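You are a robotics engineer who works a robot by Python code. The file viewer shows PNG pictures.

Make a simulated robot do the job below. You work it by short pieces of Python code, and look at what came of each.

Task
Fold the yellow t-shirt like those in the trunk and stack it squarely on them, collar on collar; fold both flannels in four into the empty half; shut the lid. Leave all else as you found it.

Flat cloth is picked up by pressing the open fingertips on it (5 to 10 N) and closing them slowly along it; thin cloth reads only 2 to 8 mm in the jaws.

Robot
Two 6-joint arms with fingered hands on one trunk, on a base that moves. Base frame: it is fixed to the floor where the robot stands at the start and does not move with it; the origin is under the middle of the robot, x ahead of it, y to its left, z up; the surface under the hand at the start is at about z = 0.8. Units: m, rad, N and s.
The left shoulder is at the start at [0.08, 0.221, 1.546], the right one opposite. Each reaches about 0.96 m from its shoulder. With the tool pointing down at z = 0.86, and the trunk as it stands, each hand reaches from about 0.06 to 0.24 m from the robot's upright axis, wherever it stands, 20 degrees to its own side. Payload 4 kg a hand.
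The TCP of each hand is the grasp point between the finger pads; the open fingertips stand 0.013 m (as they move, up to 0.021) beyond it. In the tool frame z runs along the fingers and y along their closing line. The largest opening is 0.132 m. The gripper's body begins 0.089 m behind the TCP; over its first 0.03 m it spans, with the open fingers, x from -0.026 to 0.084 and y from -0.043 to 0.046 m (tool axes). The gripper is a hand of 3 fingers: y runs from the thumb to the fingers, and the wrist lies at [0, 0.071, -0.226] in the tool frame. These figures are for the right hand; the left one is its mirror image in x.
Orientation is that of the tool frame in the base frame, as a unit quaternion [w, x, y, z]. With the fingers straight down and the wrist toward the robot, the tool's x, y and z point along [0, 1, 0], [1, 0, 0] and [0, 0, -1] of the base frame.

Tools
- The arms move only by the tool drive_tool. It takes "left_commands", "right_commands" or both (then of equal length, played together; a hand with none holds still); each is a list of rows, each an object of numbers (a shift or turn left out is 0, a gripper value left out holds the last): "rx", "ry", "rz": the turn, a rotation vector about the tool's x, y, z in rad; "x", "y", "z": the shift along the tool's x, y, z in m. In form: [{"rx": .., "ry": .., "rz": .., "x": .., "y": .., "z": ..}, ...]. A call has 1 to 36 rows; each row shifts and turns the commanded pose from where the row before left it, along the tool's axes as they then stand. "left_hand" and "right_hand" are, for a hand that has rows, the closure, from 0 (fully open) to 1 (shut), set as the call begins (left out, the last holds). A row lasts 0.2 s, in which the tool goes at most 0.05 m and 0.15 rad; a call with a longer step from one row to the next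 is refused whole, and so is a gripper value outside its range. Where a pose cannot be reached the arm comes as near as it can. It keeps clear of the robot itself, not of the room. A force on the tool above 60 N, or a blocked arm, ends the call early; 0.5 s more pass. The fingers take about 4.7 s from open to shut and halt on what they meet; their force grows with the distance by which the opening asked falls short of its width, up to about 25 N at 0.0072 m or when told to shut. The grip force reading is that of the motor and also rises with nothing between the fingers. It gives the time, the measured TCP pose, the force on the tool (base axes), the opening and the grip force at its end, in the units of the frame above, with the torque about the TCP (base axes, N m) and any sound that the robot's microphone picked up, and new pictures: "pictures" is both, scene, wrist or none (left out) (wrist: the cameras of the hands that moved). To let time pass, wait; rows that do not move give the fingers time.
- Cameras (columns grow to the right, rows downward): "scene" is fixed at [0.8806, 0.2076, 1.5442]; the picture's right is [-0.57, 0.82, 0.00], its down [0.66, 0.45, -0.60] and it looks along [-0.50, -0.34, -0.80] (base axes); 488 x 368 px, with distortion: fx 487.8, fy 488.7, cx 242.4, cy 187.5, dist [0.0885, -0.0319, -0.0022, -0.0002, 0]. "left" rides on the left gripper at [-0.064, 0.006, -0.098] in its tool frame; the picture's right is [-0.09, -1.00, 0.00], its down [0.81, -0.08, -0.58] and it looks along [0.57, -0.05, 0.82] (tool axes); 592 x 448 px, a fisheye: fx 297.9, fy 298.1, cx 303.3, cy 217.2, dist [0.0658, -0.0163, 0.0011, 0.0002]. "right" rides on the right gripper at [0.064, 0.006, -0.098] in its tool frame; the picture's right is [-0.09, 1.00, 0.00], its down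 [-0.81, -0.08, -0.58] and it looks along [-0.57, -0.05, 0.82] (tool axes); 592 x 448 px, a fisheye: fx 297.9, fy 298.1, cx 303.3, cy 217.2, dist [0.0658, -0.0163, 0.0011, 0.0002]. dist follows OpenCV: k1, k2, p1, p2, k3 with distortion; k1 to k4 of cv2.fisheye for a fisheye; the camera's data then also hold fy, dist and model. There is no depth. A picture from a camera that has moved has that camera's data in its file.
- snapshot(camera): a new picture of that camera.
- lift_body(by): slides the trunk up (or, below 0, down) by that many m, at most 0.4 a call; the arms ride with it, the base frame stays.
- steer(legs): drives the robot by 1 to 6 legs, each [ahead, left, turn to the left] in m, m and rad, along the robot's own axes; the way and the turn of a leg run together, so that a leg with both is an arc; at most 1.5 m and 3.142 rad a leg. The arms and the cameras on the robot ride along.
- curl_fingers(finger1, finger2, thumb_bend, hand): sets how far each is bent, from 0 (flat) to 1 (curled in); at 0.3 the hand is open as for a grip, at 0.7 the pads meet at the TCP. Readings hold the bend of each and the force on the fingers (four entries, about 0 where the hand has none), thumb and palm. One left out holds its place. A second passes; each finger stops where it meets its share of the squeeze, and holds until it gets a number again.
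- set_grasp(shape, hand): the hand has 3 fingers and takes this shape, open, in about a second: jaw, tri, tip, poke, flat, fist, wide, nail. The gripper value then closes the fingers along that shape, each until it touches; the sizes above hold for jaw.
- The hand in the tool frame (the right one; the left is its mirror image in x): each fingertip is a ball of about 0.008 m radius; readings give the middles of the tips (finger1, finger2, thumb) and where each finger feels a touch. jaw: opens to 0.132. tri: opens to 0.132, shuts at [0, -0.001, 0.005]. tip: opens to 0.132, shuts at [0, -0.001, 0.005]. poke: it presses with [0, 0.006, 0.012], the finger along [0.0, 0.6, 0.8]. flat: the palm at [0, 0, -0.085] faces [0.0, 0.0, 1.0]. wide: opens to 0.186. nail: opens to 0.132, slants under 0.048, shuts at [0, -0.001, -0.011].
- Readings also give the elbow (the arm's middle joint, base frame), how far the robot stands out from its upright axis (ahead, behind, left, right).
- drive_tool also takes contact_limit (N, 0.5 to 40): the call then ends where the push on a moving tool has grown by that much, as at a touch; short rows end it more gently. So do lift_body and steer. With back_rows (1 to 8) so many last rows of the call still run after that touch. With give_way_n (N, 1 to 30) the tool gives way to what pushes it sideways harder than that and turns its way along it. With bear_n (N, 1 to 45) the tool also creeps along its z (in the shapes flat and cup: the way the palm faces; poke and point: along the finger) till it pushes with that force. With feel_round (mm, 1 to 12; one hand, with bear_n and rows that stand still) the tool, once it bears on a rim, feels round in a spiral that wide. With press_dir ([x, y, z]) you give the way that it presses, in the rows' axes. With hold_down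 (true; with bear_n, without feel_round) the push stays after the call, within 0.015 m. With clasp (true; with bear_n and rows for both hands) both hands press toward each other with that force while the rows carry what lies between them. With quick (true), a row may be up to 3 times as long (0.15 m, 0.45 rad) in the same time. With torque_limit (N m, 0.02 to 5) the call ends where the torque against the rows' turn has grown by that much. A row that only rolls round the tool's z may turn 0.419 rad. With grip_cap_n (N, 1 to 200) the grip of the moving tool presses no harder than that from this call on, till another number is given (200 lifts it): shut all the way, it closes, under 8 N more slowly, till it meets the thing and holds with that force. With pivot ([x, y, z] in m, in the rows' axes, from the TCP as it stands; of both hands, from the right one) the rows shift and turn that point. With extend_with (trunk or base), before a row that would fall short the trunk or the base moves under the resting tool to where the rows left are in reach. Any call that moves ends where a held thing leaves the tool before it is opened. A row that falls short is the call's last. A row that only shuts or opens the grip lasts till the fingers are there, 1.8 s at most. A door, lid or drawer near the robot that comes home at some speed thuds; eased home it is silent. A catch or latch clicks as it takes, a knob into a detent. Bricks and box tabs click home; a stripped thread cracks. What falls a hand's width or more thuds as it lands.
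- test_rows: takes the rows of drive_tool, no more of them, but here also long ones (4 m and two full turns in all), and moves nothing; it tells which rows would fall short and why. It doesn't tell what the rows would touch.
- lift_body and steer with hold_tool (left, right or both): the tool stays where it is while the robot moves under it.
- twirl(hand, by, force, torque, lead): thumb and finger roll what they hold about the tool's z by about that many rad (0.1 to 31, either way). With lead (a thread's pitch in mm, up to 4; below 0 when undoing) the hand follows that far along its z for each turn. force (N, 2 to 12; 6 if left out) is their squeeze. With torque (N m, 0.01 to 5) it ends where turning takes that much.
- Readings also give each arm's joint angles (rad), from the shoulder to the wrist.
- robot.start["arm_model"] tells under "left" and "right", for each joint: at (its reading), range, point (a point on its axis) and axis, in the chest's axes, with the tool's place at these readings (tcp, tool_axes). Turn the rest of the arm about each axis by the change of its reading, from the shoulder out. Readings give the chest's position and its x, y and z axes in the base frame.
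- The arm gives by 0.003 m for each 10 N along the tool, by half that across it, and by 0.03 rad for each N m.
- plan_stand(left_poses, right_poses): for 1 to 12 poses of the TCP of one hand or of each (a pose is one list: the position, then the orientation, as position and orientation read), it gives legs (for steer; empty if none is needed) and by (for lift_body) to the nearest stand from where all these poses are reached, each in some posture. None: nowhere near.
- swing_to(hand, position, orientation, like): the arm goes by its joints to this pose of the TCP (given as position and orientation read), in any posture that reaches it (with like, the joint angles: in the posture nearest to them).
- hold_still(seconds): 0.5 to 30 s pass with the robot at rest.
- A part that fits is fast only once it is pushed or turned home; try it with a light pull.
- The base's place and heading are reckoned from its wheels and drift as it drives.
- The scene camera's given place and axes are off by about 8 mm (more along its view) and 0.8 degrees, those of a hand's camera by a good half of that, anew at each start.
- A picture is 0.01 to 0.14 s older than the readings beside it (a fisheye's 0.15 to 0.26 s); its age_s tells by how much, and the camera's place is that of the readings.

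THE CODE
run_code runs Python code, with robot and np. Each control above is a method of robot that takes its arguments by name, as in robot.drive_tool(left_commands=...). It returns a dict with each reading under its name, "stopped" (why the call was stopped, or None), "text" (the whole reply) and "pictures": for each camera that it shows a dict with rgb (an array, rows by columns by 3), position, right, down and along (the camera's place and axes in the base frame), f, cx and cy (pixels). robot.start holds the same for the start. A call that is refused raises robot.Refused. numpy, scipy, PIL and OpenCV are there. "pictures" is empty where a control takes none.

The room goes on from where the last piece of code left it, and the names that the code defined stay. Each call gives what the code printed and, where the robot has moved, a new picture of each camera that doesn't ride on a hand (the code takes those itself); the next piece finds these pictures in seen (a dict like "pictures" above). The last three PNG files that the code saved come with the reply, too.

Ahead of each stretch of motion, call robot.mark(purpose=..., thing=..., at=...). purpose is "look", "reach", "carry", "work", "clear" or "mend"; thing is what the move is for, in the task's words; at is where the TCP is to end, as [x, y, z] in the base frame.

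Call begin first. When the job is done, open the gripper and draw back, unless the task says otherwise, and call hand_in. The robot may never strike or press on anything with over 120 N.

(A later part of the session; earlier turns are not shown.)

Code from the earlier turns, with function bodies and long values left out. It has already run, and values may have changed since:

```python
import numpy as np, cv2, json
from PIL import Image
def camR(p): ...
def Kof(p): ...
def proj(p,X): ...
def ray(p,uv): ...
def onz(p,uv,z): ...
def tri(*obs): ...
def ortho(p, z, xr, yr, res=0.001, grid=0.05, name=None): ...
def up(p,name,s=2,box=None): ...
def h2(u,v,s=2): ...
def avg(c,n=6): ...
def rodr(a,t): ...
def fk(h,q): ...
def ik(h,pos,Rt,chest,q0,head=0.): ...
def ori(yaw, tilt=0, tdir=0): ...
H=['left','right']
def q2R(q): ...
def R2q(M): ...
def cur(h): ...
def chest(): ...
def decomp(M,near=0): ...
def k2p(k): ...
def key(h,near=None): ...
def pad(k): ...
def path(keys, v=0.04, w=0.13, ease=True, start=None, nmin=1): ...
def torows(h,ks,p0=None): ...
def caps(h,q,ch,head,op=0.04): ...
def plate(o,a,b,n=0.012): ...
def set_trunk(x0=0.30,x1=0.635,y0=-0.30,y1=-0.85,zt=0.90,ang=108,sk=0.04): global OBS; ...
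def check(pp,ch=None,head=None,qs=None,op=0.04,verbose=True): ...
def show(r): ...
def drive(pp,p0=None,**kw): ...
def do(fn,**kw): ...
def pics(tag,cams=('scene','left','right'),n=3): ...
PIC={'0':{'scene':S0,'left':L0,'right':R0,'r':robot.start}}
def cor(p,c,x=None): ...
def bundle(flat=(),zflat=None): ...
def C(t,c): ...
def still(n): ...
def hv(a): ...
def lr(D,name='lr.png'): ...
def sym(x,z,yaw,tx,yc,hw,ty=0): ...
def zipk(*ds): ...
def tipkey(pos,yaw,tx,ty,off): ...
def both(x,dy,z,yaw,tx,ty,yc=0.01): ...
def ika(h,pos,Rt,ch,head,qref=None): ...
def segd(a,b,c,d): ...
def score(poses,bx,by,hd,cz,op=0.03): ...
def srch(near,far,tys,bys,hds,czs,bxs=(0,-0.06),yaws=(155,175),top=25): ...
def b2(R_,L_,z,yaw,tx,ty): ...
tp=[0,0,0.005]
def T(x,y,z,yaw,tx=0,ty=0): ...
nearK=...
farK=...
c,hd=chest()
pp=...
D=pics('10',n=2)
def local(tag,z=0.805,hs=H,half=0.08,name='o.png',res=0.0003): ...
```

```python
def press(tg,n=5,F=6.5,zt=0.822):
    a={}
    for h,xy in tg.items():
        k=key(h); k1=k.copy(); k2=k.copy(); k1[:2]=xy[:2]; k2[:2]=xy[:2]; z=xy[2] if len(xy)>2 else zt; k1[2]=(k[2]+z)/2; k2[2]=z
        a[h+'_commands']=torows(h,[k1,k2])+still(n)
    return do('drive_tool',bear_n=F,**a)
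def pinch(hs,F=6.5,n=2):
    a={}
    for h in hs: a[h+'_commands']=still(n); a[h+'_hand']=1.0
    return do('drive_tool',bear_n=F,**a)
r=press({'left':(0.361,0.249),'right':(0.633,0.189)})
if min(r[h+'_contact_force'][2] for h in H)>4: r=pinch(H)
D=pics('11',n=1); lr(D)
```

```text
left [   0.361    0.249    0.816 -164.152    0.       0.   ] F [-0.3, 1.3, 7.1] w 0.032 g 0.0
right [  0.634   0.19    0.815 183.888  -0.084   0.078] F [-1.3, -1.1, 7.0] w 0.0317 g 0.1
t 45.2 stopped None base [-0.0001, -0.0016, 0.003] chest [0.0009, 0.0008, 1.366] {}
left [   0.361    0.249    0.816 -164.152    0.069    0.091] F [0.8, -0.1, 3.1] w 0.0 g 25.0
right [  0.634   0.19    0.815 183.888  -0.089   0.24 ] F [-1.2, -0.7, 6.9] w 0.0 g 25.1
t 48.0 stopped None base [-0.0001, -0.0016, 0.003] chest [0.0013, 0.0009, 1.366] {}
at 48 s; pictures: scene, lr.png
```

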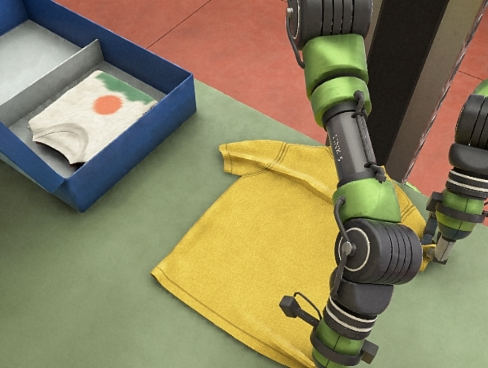

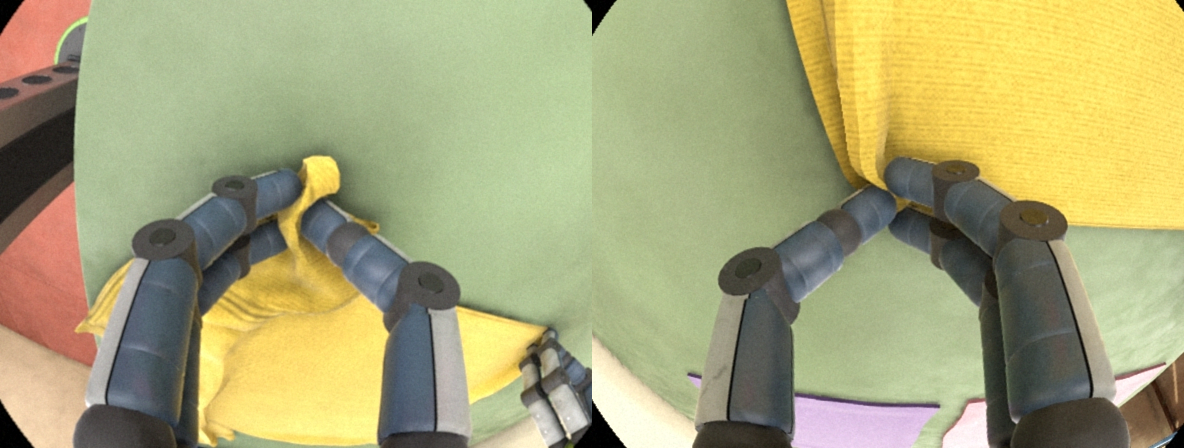

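```python
nearK=[T(0.361,0.228,0.87,-163,-4,0),T(0.36,0.145,0.917,-163,-9,0),T(0.358,0.075,0.895,-165,-8,5),T(0.357,0.035,0.852,-168,-5,10)]
farK=[T(0.637,0.182,0.84,184,3,10),T(0.639,0.14,0.864,182,3,25),T(0.64,0.105,0.85,180,3,38),T(0.64,0.085,0.83,180,3,42)]
pp=path({'left':nearK,'right':farK},v=0.02,w=0.08)
check(pp,op=0.0)
print(robot.test_rows(left_commands=torows('left',pp['left']),right_commands=torows('right',pp['right']))['text'][:100])
robot.mark(purpose='work',thing='yellow t-shirt',at=[0.64,0.085,0.83])
r=drive(pp)
D=pics('12',n=2); lr(D); up(D['scene'],'s.png',3,(130,110,488,368))
```

```text
rows 16 ik {'left': (0.0, 15.0), 'right': (0.0, 15.0)} margin {'left': (0.13, 6.0, 0.0), 'right': (0.24, 6.0, 15.0)} dq 0.13 arm-arm (np.float64(0.014), 'wrist', 'fore', 15) obst (np.float64(0.133), 'right', 'upper', 15)
every row is in reach
left fingertips at the last pose, as now bent (base frame): [[0.349, 0.045, 0.
left [   0.358    0.033    0.856 -167.931   -5.11     9.741] F [1.4, 0.2, -0.1] w 0.0 g 24.8
right [  0.638   0.081   0.831 179.827   2.962  41.497] F [-1.1, 0.1, -0.5] w 0.0 g 24.8
t 52.6 stopped None base [-0.0001, -0.0016, 0.003] chest [0.0027, 0.0001, 1.3659] {}
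at 53 s; pictures: scene, lr.png, s.png
```

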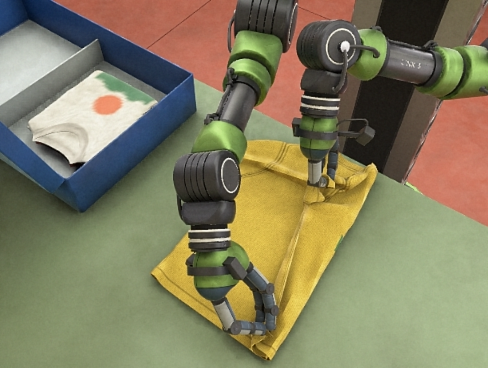

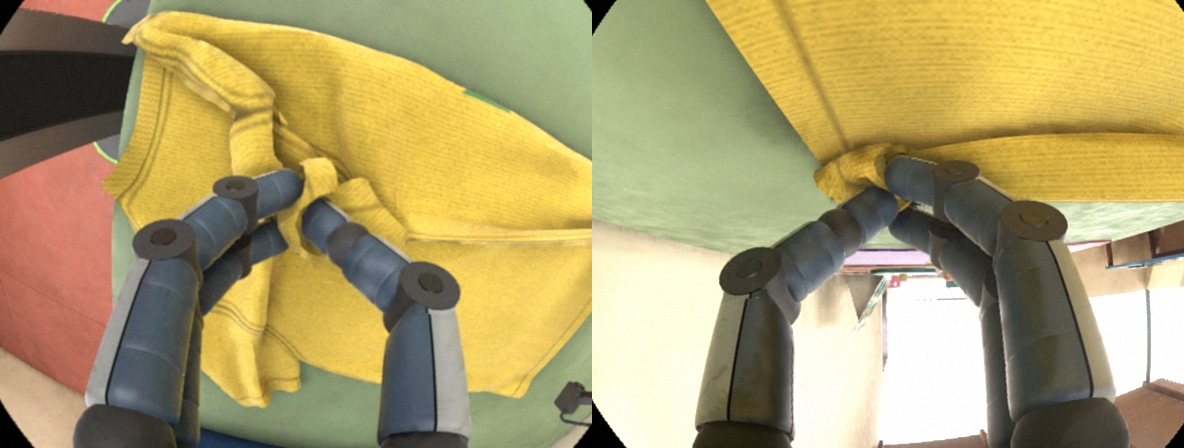

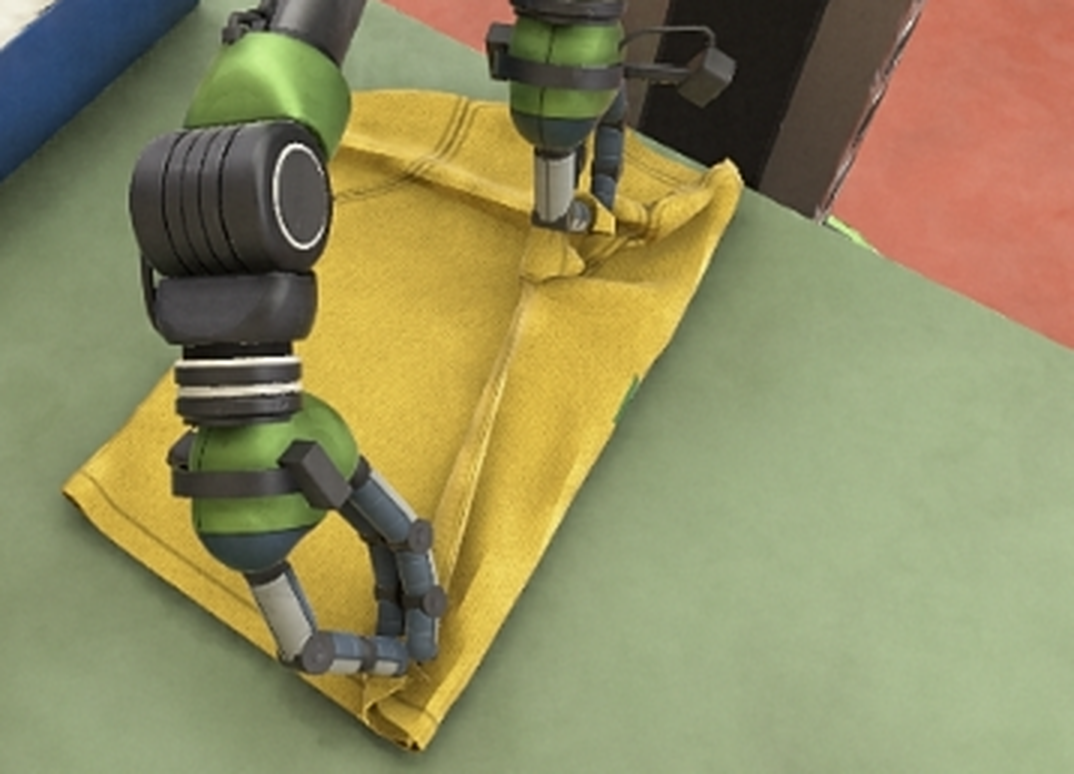

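```python
a=ortho(C('12','scene'),0.81,(0.18,0.72),(-0.2,0.2),res=0.0007)
b=ortho(C('12','left'),0.81,(0.18,0.72),(-0.2,0.2),res=0.0007)
Image.fromarray(np.hstack([a,b])).save('o.png')
```

```text
at 53 s; pictures: o.png
```

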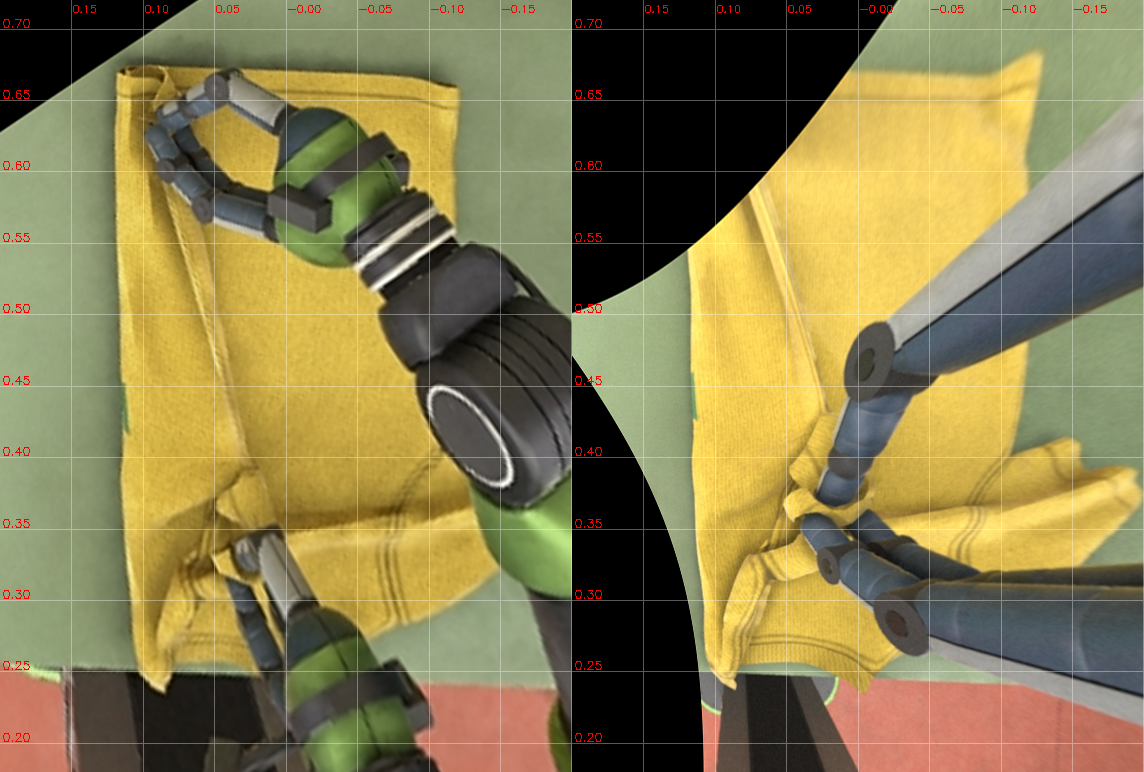

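```python
nearK=[T(0.354,0.085,0.888,-165,-8,5),T(0.35,0.155,0.905,-163,-9,0),T(0.348,0.115,0.892,-165,-8,5),T(0.348,0.072,0.85,-168,-5,12)]
farK=[T(0.64,0.112,0.85,180,3,36),T(0.64,0.15,0.855,182,3,28),T(0.64,0.127,0.85,180,3,38),T(0.64,0.107,0.829,180,3,45)]
pp=path({'left':nearK,'right':farK},v=0.018,w=0.08)
check(pp,op=0.0)
robot.mark(purpose='mend',thing='yellow t-shirt',at=[0.64,0.107,0.83])
r=drive(pp)
def view(tag,h='left',z=0.81,xr=(0.18,0.72),yr=(-0.2,0.2),res=0.0007,name='o.png'):
    a=ortho(C(tag,'scene'),z,xr,yr,res=res); b=ortho(C(tag,h),z,xr,yr,res=res)
    Image.fromarray(np.hstack([a,b])).save(name)
D=pics('13',n=2); lr(D); view('13')
```

```text
rows 15 ik {'left': (0.0, 14.0), 'right': (0.0, 14.0)} margin {'left': (0.2, 3.0, 8.0), 'right': (0.24, 6.0, 14.0)} dq 0.1 arm-arm (np.float64(0.021), 'wrist', 'fore', 0) obst (np.float64(0.134), 'right', 'upper', 0)
left [   0.348    0.072    0.855 -167.824   -5.058   12.2  ] F [1.2, 0.2, -0.4] w 0.0 g 24.7
right [  0.64    0.104   0.833 180.176   2.843  45.359] F [-1.4, 0.0, -0.2] w 0.0 g 24.8
t 57.3 stopped None base [-0.0001, -0.0016, 0.003] chest [0.0027, 0.0002, 1.3659] {}
at 57 s; pictures: scene, lr.png, o.png
```

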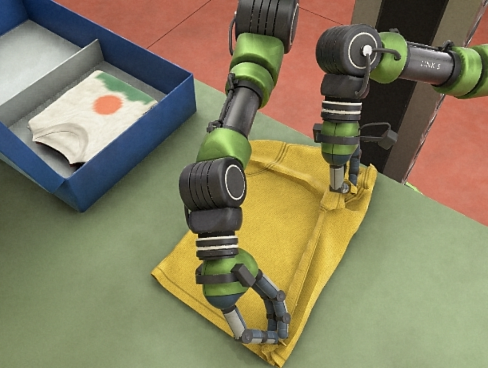

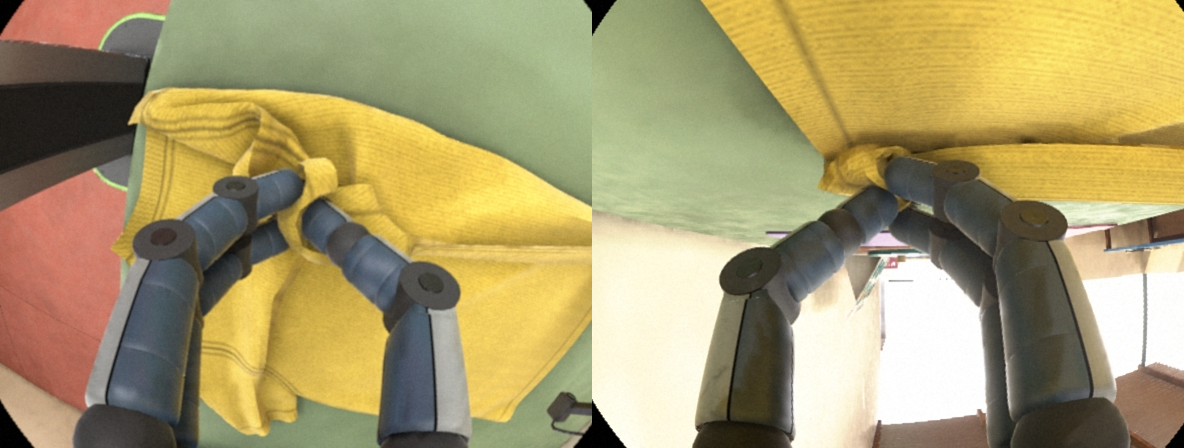

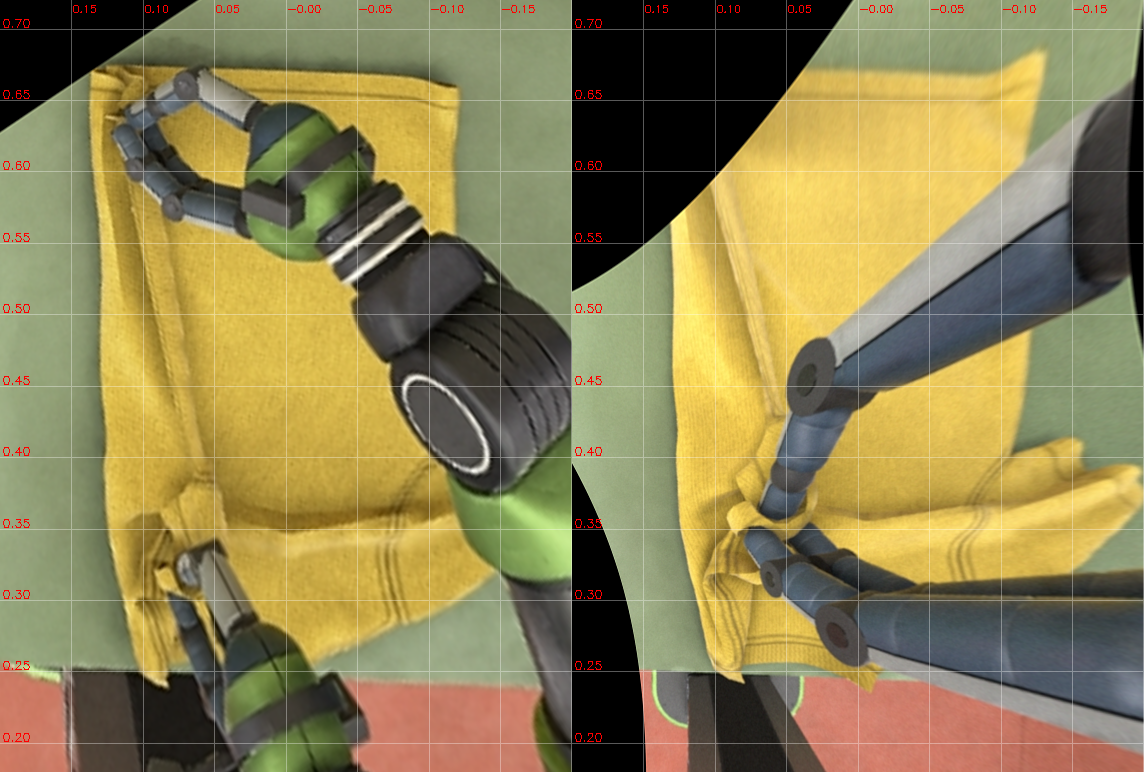

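```python
robot.mark(purpose='clear',thing='yellow t-shirt',at=[0.55,-0.08,0.89])
r=do('drive_tool',right_commands=still(1),right_hand=0.72)
kl=key('left',-165)
farK=[T(0.64,0.075,0.83,180,3,45),T(0.635,0.04,0.845,180,3,42),T(0.57,-0.07,0.885,176,0,25),T(0.47,-0.155,0.885,172,0,8)]
nearK=[kl,kl,T(0.346,0.062,0.847,-168,-3,22),T(0.343,0.045,0.835,-166,0,42)]
pp=path({'left':nearK,'right':farK},v=0.03,w=0.1)
check(pp,op=0.03)
```

```text
left [   0.348    0.072    0.855 -167.824   -5.058   12.2  ] F [-0.1, 0.0, 0.0] w 0.0 g 25.4
right [  0.64    0.104   0.833 180.176   2.926  45.434] F [-0.3, 0.1, -0.5] w 0.0374 g 0.0
t 58.7 stopped None base [-0.0001, -0.0016, 0.003] chest [0.0027, 0.0002, 1.3659] {}
rows 13 ik {'left': (0.0, 12.0), 'right': (0.0, 12.0)} margin {'left': (0.14, 5.0, 12.0), 'right': (0.16, 6.0, 1.0)} dq 0.1 arm-arm (np.float64(-0.012), 'wrist', 'fore', 12) obst (np.float64(0.081), 'right', 'cam', 12)
at 59 s; pictures: scene
```

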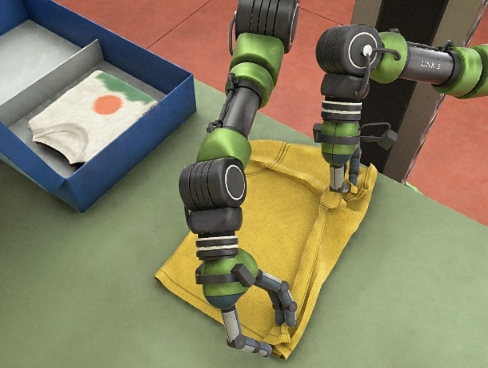

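```python
farK=[T(0.64,0.075,0.831,180,3,45),T(0.635,0.04,0.847,180,3,42),T(0.57,-0.09,0.89,176,0,30),T(0.47,-0.18,0.895,174,0,24)]
nearK=[kl,kl,T(0.346,0.065,0.848,-168,-3,20),T(0.343,0.05,0.835,-166,2,42)]
pp=path({'left':nearK,'right':farK},v=0.03,w=0.1)
check(pp,op=0.03)
robot.mark(purpose='work',thing='yellow t-shirt',at=[0.343,0.05,0.838])
r=drive(pp)
D=pics('14',n=2); lr(D); view('14','right'); up(D['scene'],'s.png',3,(130,110,488,368))
```

```text
rows 14 ik {'left': (0.0, 13.0), 'right': (0.0, 13.0)} margin {'left': (0.16, 5.0, 13.0), 'right': (0.03, 6.0, 13.0)} dq 0.09 arm-arm (np.float64(0.035), 'wrist', 'fore', 12) obst (np.float64(0.045), 'right', 'cam', 13)
left [   0.343    0.046    0.839 -166.073    2.216   42.024] F [0.0, 0.7, -0.6] w 0.0 g 24.8
right [  0.47   -0.183   0.901 174.114  -0.072  24.04 ] F [-0.5, 0.4, -0.5] w 0.0374 g 0.1
t 62.1 stopped None base [-0.0001, -0.0016, 0.003] chest [0.0019, -0.0008, 1.3659] {}
at 63 s; pictures: scene, lr.png, o.png, s.png
```

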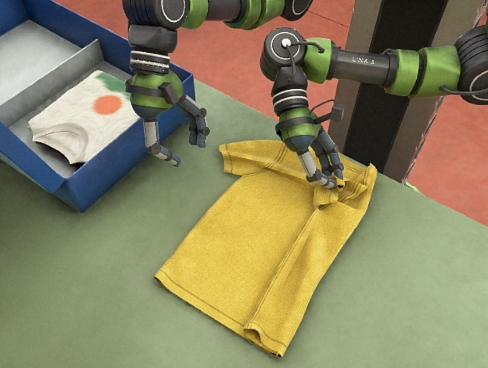

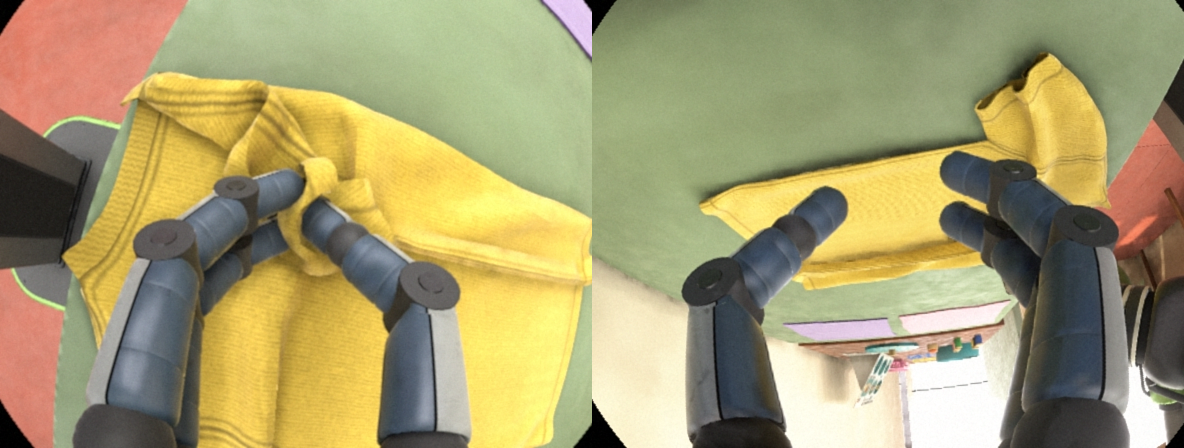

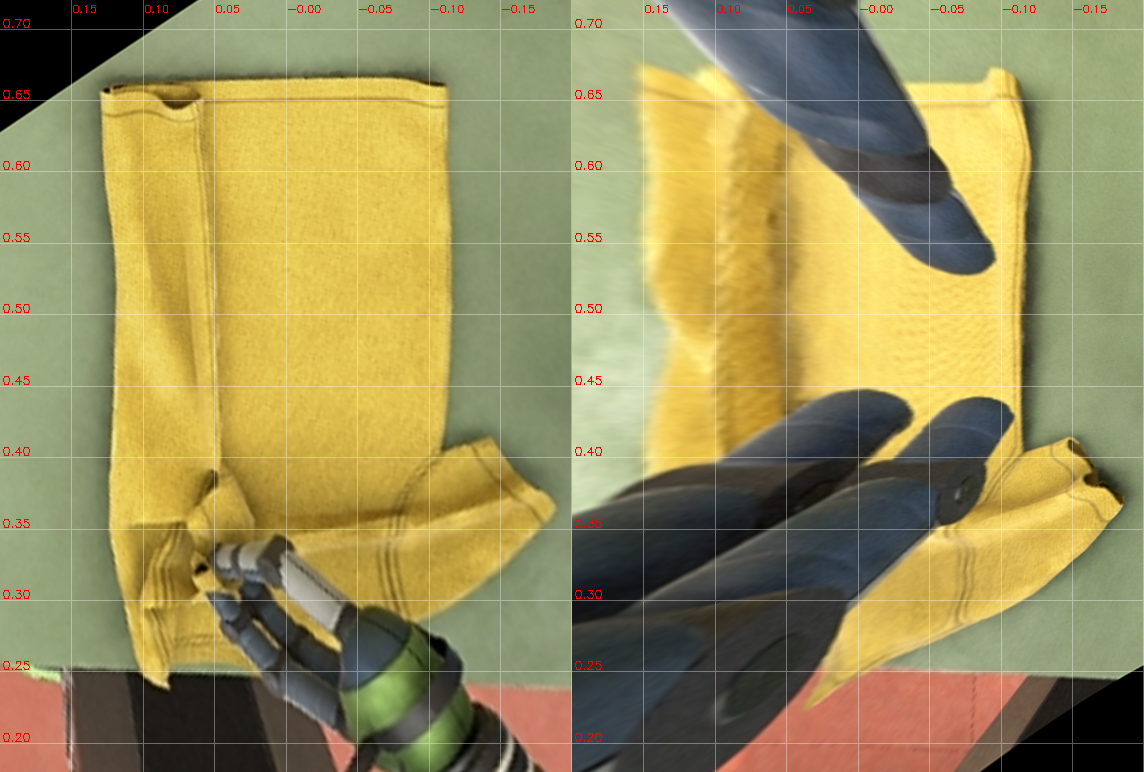

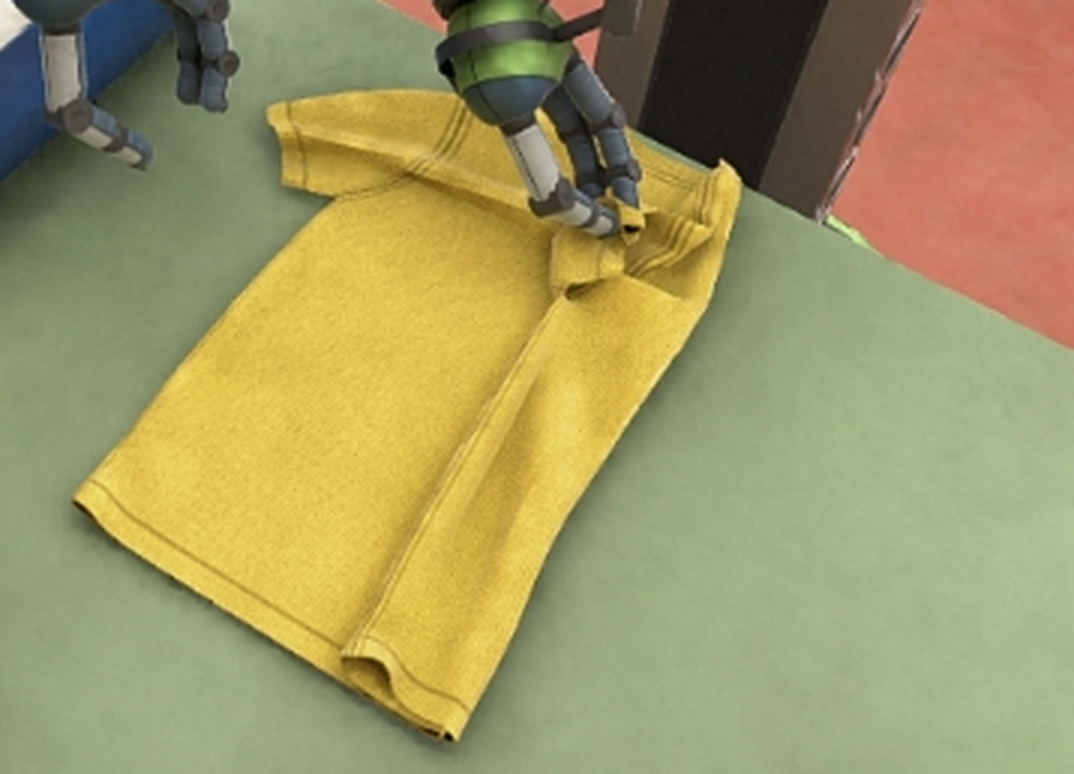

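```python
robot.mark(purpose='clear',thing='yellow t-shirt',at=[0.45,-0.04,0.89])
kr=key('right',174)
nearK=[T(0.345,0.015,0.832,-166,2,33),T(0.347,-0.025,0.832,-166,2,22),T(0.37,-0.04,0.865,-168,2,12),T(0.50,-0.065,0.89,-174,2,4),T(0.62,-0.095,0.85,-178,0,0)]
farK=[kr,kr,T(0.455,-0.183,0.893,171,0,22),T(0.40,-0.175,0.88,168,0,10),T(0.372,-0.16,0.85,166,0,0)]
pp=path({'left':nearK,'right':farK},v=0.028,w=0.1)
_,err,aa,ob,mg=check(pp,op=0.04)
if aa[0]>0.005 and max(e[0] for e in err.values())<0.002:
    r=do('drive_tool',left_commands=still(1),left_hand=0.72)
    r=drive(pp,right_hand=0.76)
    D=pics('15',n=2); lr(D); view('15','left')
```

```text
rows 17 ik {'left': (0.0, 16.0), 'right': (0.0, 16.0)} margin {'left': (0.16, 5.0, 0.0), 'right': (0.03, 6.0, 3.0)} dq 0.12 arm-arm (np.float64(-0.019), 'wrist', 'wrist', 9) obst (np.float64(0.046), 'right', 'cam', 3)
at 63 s; pictures: none, as the robot has not moved
```

```python
nearK=[T(0.345,0.015,0.832,-166,2,33),T(0.347,-0.025,0.832,-166,2,20),T(0.37,-0.035,0.865,-170,0,6),T(0.50,-0.04,0.89,-178,0,-4),T(0.60,-0.075,0.87,-182,0,-3),T(0.625,-0.097,0.838,-182,0,0)]
farK=[kr,kr,kr,T(0.44,-0.185,0.893,171,0,22),T(0.39,-0.175,0.875,168,0,10),T(0.372,-0.158,0.845,166,0,0)]
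pp=path({'left':nearK,'right':farK},v=0.028,w=0.1)
_,err,aa,ob,mg=check(pp,op=0.04)
if aa[0]>0.005 and max(e[0] for e in err.values())<0.002:
    r=do('drive_tool',left_commands=still(1),left_hand=0.72)
    robot.mark(purpose='reach',thing='yellow t-shirt',at=[0.625,-0.097,0.815])
    r=drive(pp,right_hand=0.76)
    D=pics('15',n=2); lr(D); view('15','left'); local('15',name='a.png')
```

```text
rows 19 ik {'left': (0.0, 18.0), 'right': (0.0, 18.0)} margin {'left': (0.16, 5.0, 0.0), 'right': (0.03, 6.0, 7.0)} dq 0.16 arm-arm (np.float64(0.01), 'wrist', 'fore', 3) obst (np.float64(0.046), 'right', 'cam', 9)
left [   0.343    0.047    0.838 -166.073    2.144   41.94 ] F [0.0, 0.5, -0.9] w 0.0365 g 0.0
right [  0.47   -0.183   0.9   174.035  -0.219  24.031] F [-0.3, 0.7, -0.6] w 0.0374 g 0.0
t 65.2 stopped None base [-0.0001, -0.0016, 0.003] chest [0.0019, -0.0009, 1.3659] {}
left [   0.625   -0.097    0.843 -181.945    0.003    0.162] F [0.1, 0.7, 0.8] w 0.0365 g 0.1
right [  0.372  -0.158   0.85  165.871   0.161  -0.02 ] F [-0.1, -0.2, 0.5] w 0.0315 g 0.1
t 69.6 stopped None base [-0.0001, -0.0016, 0.003] chest [0.0026, -0.0009, 1.3659] {}
at 70 s; pictures: scene, lr.png, o.png, a.png
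```

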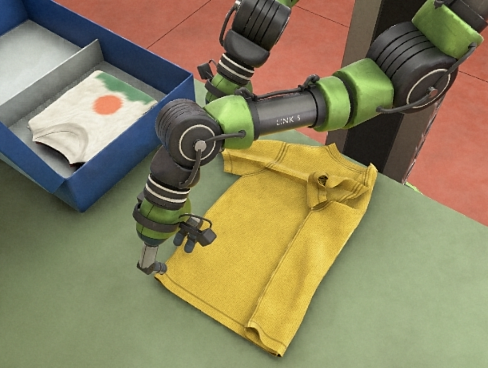

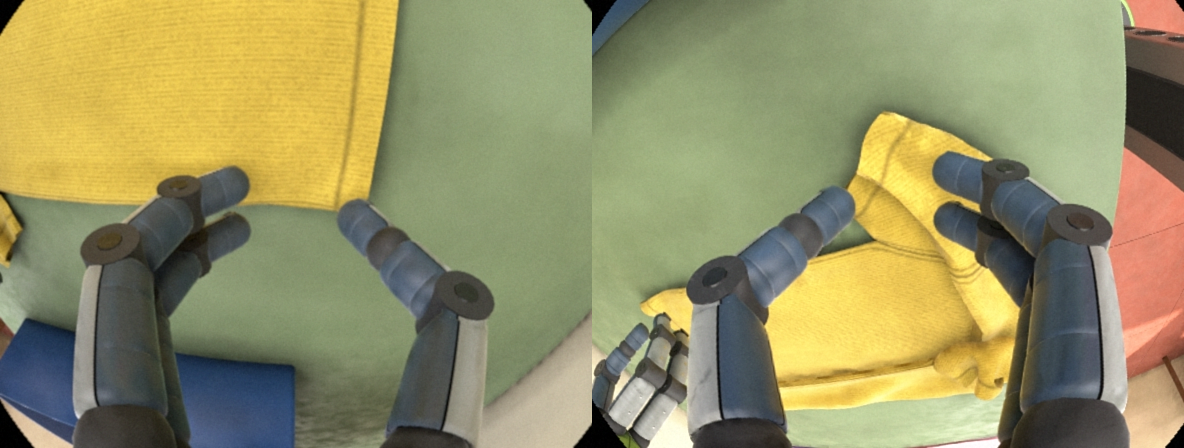

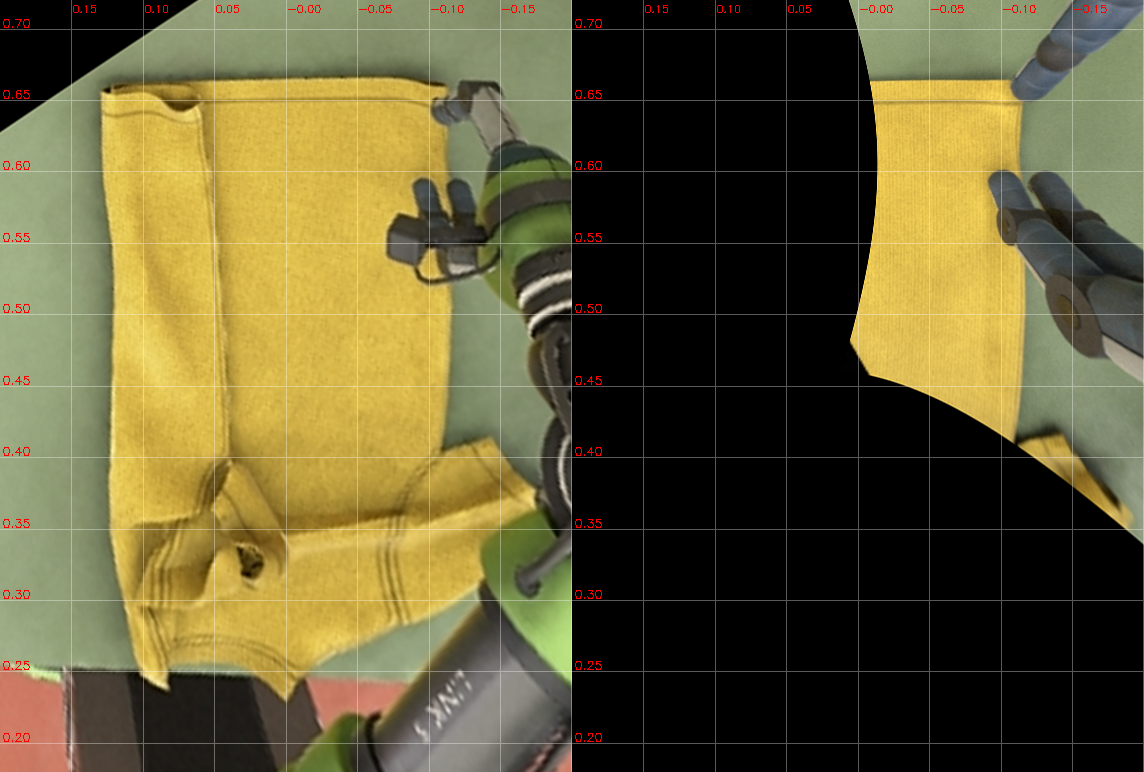

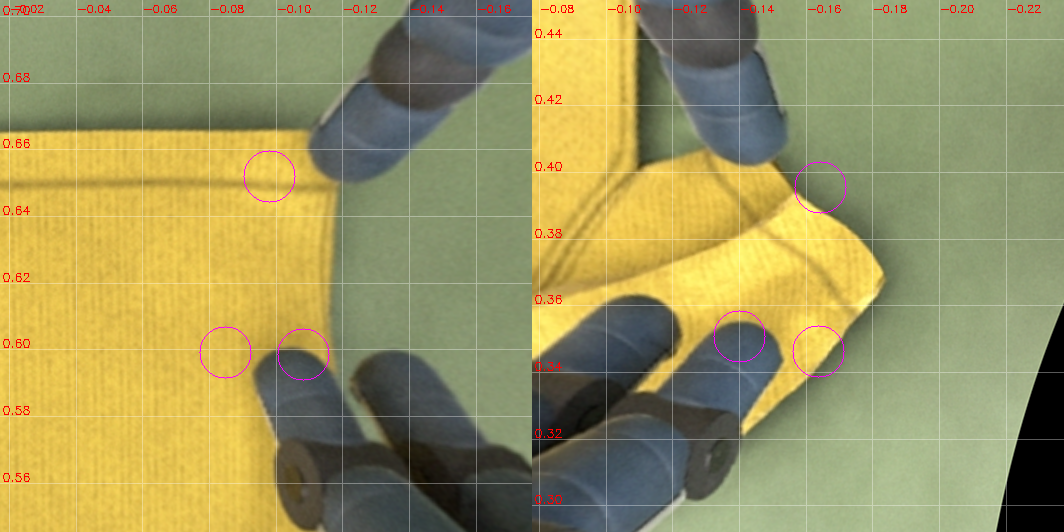

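```python
D=pics('15',n=6)
a=Image.fromarray(D['scene']['rgb']).crop((285,135,390,240)).resize((735,735),Image.LANCZOS); b=Image.fromarray(D['right']['rgb']).crop((300,290,447,437)).resize((735,735),Image.LANCZOS)
Image.fromarray(np.hstack([np.array(a),np.array(b)])).save('a.png')
```

```text
at 70 s; pictures: a.png
```

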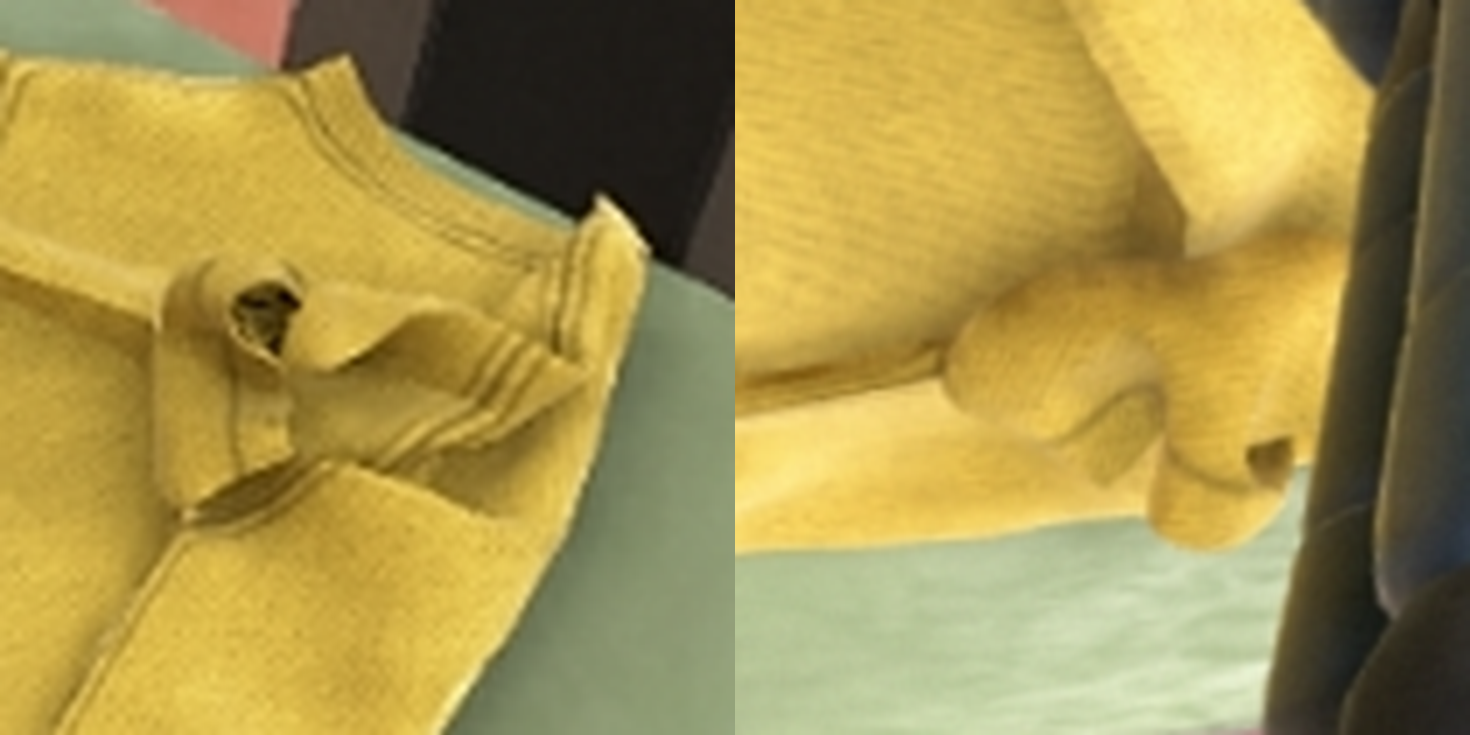

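```python
s_,r_=C('15','scene'),C('15','right')
print('hole',tri((s_,(323.0,178.6)),(r_,(406.6,381))))
print('top',tri((s_,(322.0,178)),(r_,(396,398))))
print('lowcuff',tri((s_,(326.3,198.9)),(r_,(372,386.2))))
print('pit',tri((s_,(311,208.9)),(r_,(341,363))))
print('ridge end',tri((s_,(307.5,179)),(r_,(390,335))))
```

```text
hole (array([0.35 , 0.034, 0.847]), [0.0025, 0.0025])
top (array([0.36 , 0.035, 0.86 ]), [0.0018, 0.0018])
lowcuff (array([0.381, 0.058, 0.836]), [0.0011, 0.0011])
pit (array([0.403, 0.041, 0.816]), [0.0007, 0.0007])
ridge end (array([0.351, 0.003, 0.82 ]), [0.002, 0.002])
at 70 s; pictures: none, as the robot has not moved
```

```python
K=[T(0.367,-0.06,0.888,168,0,22),T(0.362,0.06,0.89,172,0,32),T(0.362,0.09,0.85,172,0,32),T(0.362,0.05,0.837,172,0,32),T(0.36,-0.005,0.83,170,0,30),T(0.36,-0.04,0.83,168,0,26),T(0.364,-0.10,0.862,167,0,12),T(0.366,-0.15,0.845,168,0,0)]
pp=path({'right':K},v=0.024,w=0.1)
_,err,aa,ob,mg=check(pp,op=0.03)
if aa[0]>0.005 and max(e[0] for e in err.values())<0.002:
    robot.mark(purpose='mend',thing='yellow t-shirt',at=[0.366,-0.15,0.85])
    r=drive(pp)
    D=pics('16',n=3); lr(D); view('16','right'); local('16',name='a.png')
```

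```text
rows 24 ik {'right': (0.0, 23.0)} margin {'right': (0.21, 3.0, 3.0)} dq 0.09 arm-arm (np.float64(-0.029), 'fore', 'hand', 10) obst (np.float64(0.076), 'right', 'cam', 0)
at 70 s; pictures: none, as the robot has not moved
```

```python
kl=key('left',-180)
for ty,dy,dz in [(44,0,0),(44,0.05,0.02),(36,0.08,0.03),(40,0.06,0.05)]:
    K=[T(0.367,-0.06,0.885,168,0,ty*0.7),T(0.362,0.055,0.885,172,0,ty),T(0.362,0.085,0.852,172,0,ty),T(0.362,0.05,0.838,172,0,ty),T(0.36,-0.005,0.831,170,0,ty*0.9),T(0.36,-0.04,0.831,168,0,ty*0.7),T(0.364,-0.10,0.862,167,0,12),T(0.366,-0.15,0.845,168,0,0)]
    KL=[kl+np.array([0,dy,dz,0,0,0])*f for f in (0.6,1,1,1,0.7,0.4,0.1,0)]
    pp=path({'right':K,'left':KL},v=0.024,w=0.1); check(pp,op=0.03)
```

```text
rows 25 ik {'right': (0.0, 24.0), 'left': (0.0, 24.0)} margin {'right': (0.22, 3.0, 3.0), 'left': (0.48, 6.0, 24.0)} dq 0.11 arm-arm (np.float64(0.009), 'fore', 'hand', 11) obst (np.float64(0.072), 'right', 'cam', 0)
rows 25 ik {'right': (0.0, 24.0), 'left': (0.0, 24.0)} margin {'right': (0.22, 3.0, 3.0), 'left': (0.36, 6.0, 10.0)} dq 0.11 arm-arm (np.float64(0.028), 'fore', 'hand', 11) obst (np.float64(0.072), 'right', 'cam', 0)
rows 24 ik {'right': (0.0, 23.0), 'left': (0.0, 23.0)} margin {'right': (0.22, 3.0, 3.0), 'left': (0.3, 6.0, 13.0)} dq 0.09 arm-arm (np.float64(0.022), 'fore', 'hand', 11) obst (np.float64(0.074), 'right', 'cam', 0)
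rows 24 ik {'right': (0.0, 23.0), 'left': (0.0, 23.0)} margin {'right': (0.22, 3.0, 3.0), 'left': (0.32, 6.0, 13.0)} dq 0.1 arm-arm (np.float64(0.031), 'fore', 'hand', 10) obst (np.float64(0.073), 'right', 'cam', 0)
at 70 s; pictures: none, as the robot has not moved
```

```python
ty,dy,dz=44,0.025,0.01
K=[T(0.367,-0.06,0.885,168,0,ty*0.7),T(0.362,0.055,0.885,172,0,ty),T(0.362,0.085,0.852,172,0,ty),T(0.362,0.05,0.838,172,0,ty),T(0.36,-0.005,0.831,170,0,ty*0.9),T(0.36,-0.04,0.831,168,0,ty*0.7),T(0.364,-0.10,0.862,167,0,12),T(0.366,-0.15,0.845,168,0,0)]
KL=[kl+np.array([0,dy,dz,0,0,0])*f for f in (0.6,1,1,1,0.7,0.4,0.1,0)]
pp=path({'right':K,'left':KL},v=0.024,w=0.1); check(pp,op=0.03)
robot.mark(purpose='mend',thing='yellow t-shirt',at=[0.366,-0.15,0.85])
r=drive(pp,left_hand=0.78)
D=pics('16',n=3); lr(D); view('16','right'); local('16',name='a.png')
```

```text
rows 25 ik {'right': (0.0, 24.0), 'left': (0.0, 24.0)} margin {'right': (0.22, 3.0, 3.0), 'left': (0.42, 6.0, 14.0)} dq 0.11 arm-arm (np.float64(0.018), 'fore', 'hand', 11) obst (np.float64(0.072), 'right', 'cam', 0)
left [   0.625   -0.098    0.843 -181.945    0.244    0.077] F [0.0, 0.4, 0.2] w 0.0277 g 0.1
right [  0.366  -0.151   0.85  168.071   0.178   0.144] F [-0.3, 0.6, -0.4] w 0.0315 g 0.0
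t 75.3 stopped None base [-0.0001, -0.0016, 0.003] chest [0.0025, -0.001, 1.3659] {}
at 75 s; pictures: scene, lr.png, o.png, a.png
```

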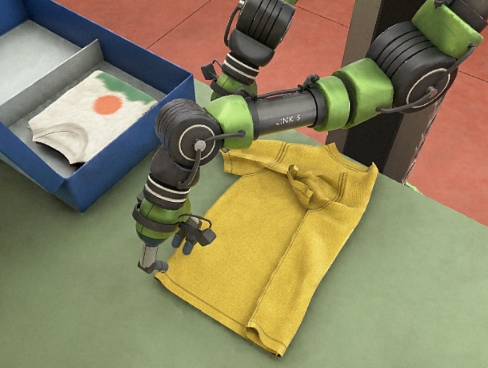

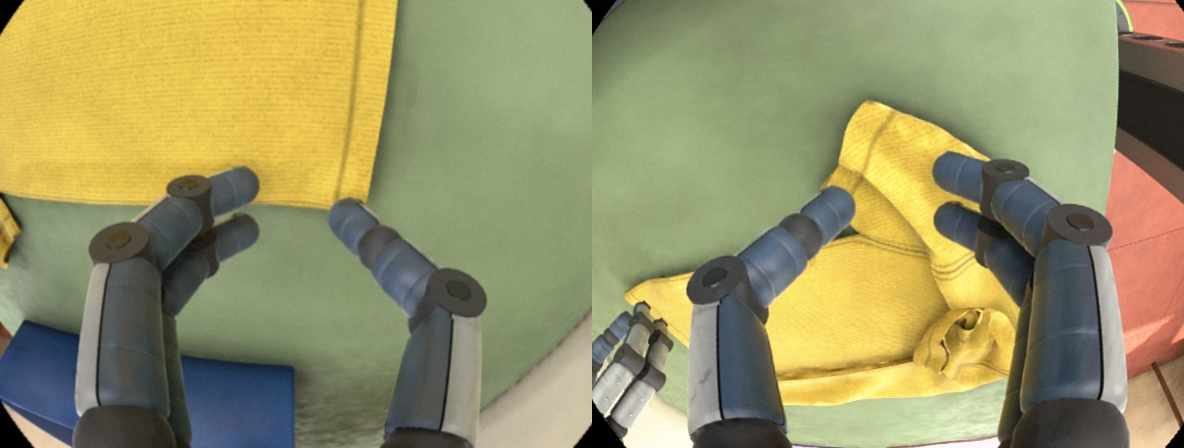

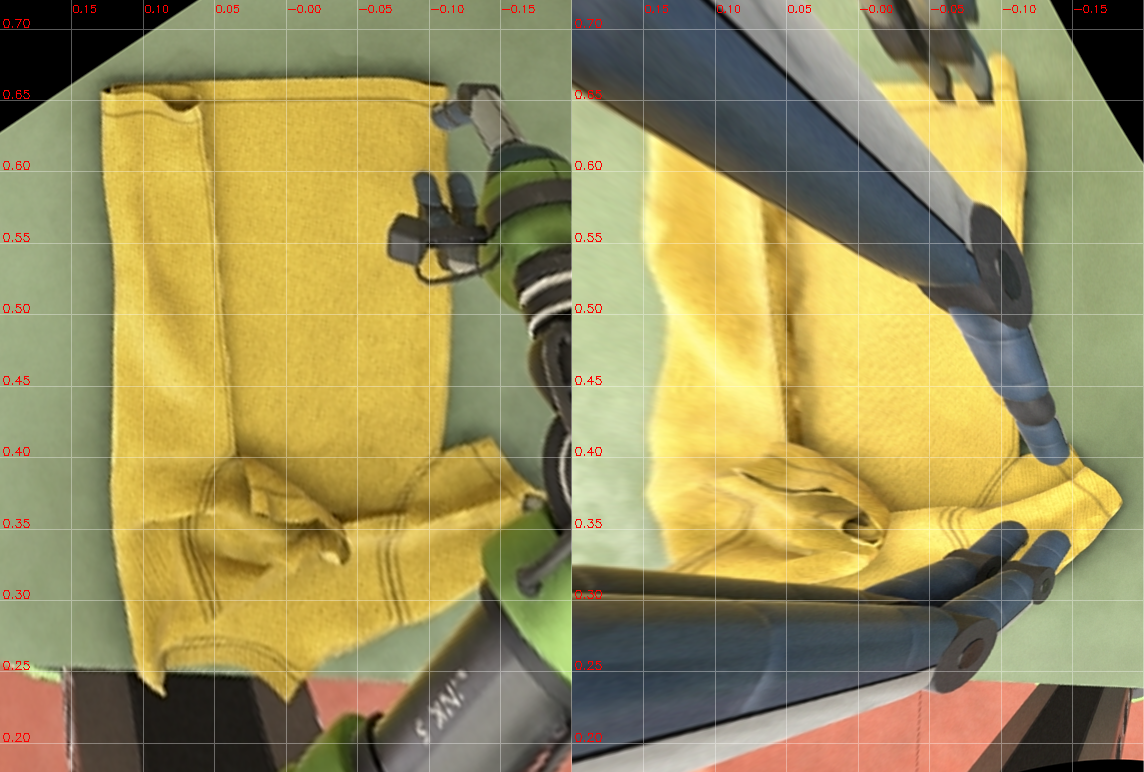

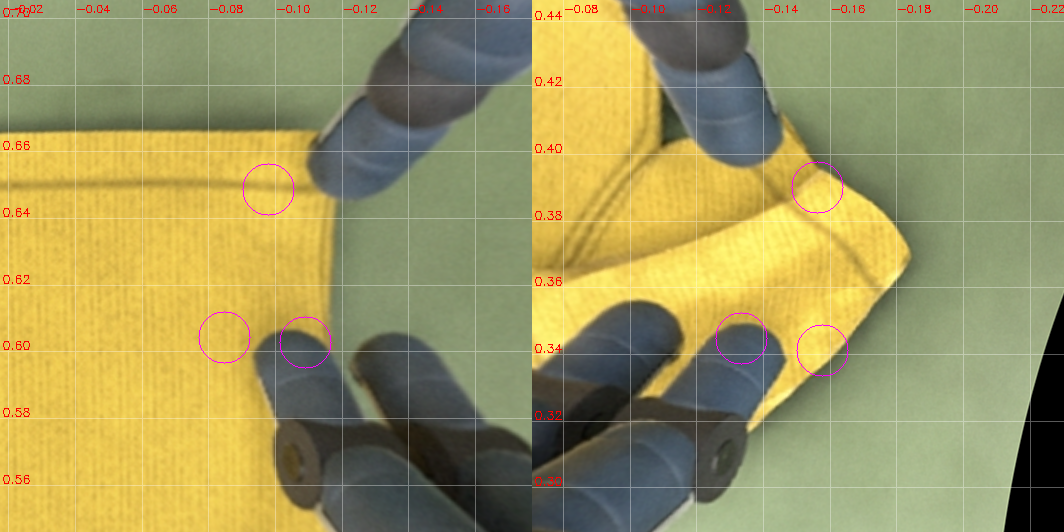

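```python
robot.mark(purpose='reach',thing='yellow t-shirt',at=[0.634,-0.106,0.815])
r=press({'left':(0.634,-0.106),'right':(0.368,-0.153)})
if min(r[h+'_contact_force'][2] for h in H)>4: r=pinch(H)
D=pics('17',n=1); lr(D)
farK=[T(0.637,-0.10,0.836,-182,3,-10),T(0.639,-0.068,0.853,-181,3,-25),T(0.64,-0.043,0.845,-180,3,-38),T(0.64,-0.029,0.83,-180,3,-44)]
nearK=[T(0.367,-0.138,0.858,166,-4,0),T(0.362,-0.08,0.892,165,-8,0),T(0.357,-0.04,0.88,166,-8,-6),T(0.355,-0.018,0.855,168,-5,-14)]
pp=path({'right':nearK,'left':farK},v=0.02,w=0.08)
check(pp,op=0.0);
```

```text
left [   0.634   -0.106    0.816 -181.945    0.247    0.239] F [-0.8, 0.3, 7.0] w 0.0292 g 0.0
right [  0.368  -0.152   0.816 168.071  -0.161   0.017] F [-0.5, -0.7, 6.3] w 0.032 g 0.1
t 77.0 stopped None base [-0.0001, -0.0016, 0.003] chest [0.0008, -0.001, 1.366] {}
left [   0.634   -0.106    0.816 -181.945    0.324   -0.006] F [-0.8, -0.4, 6.0] w 0.0 g 25.1
right [  0.368  -0.152   0.816 167.982  -0.161   0.017] F [0.2, 1.1, 5.4] w 0.0 g 24.6
t 80.0 stopped None base [-0.0001, -0.0016, 0.003] chest [0.0013, -0.0009, 1.366] {}
rows 13 ik {'right': (0.0, 12.0), 'left': (0.0, 12.0)} margin {'right': (0.23, 5.0, 10.0), 'left': (0.07, 6.0, 12.0)} dq 0.12 arm-arm (np.float64(0.016), 'fore', 'wrist', 12) obst (np.float64(0.065), 'right', 'cam', 0)
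at 80 s; pictures: scene, lr.png
```

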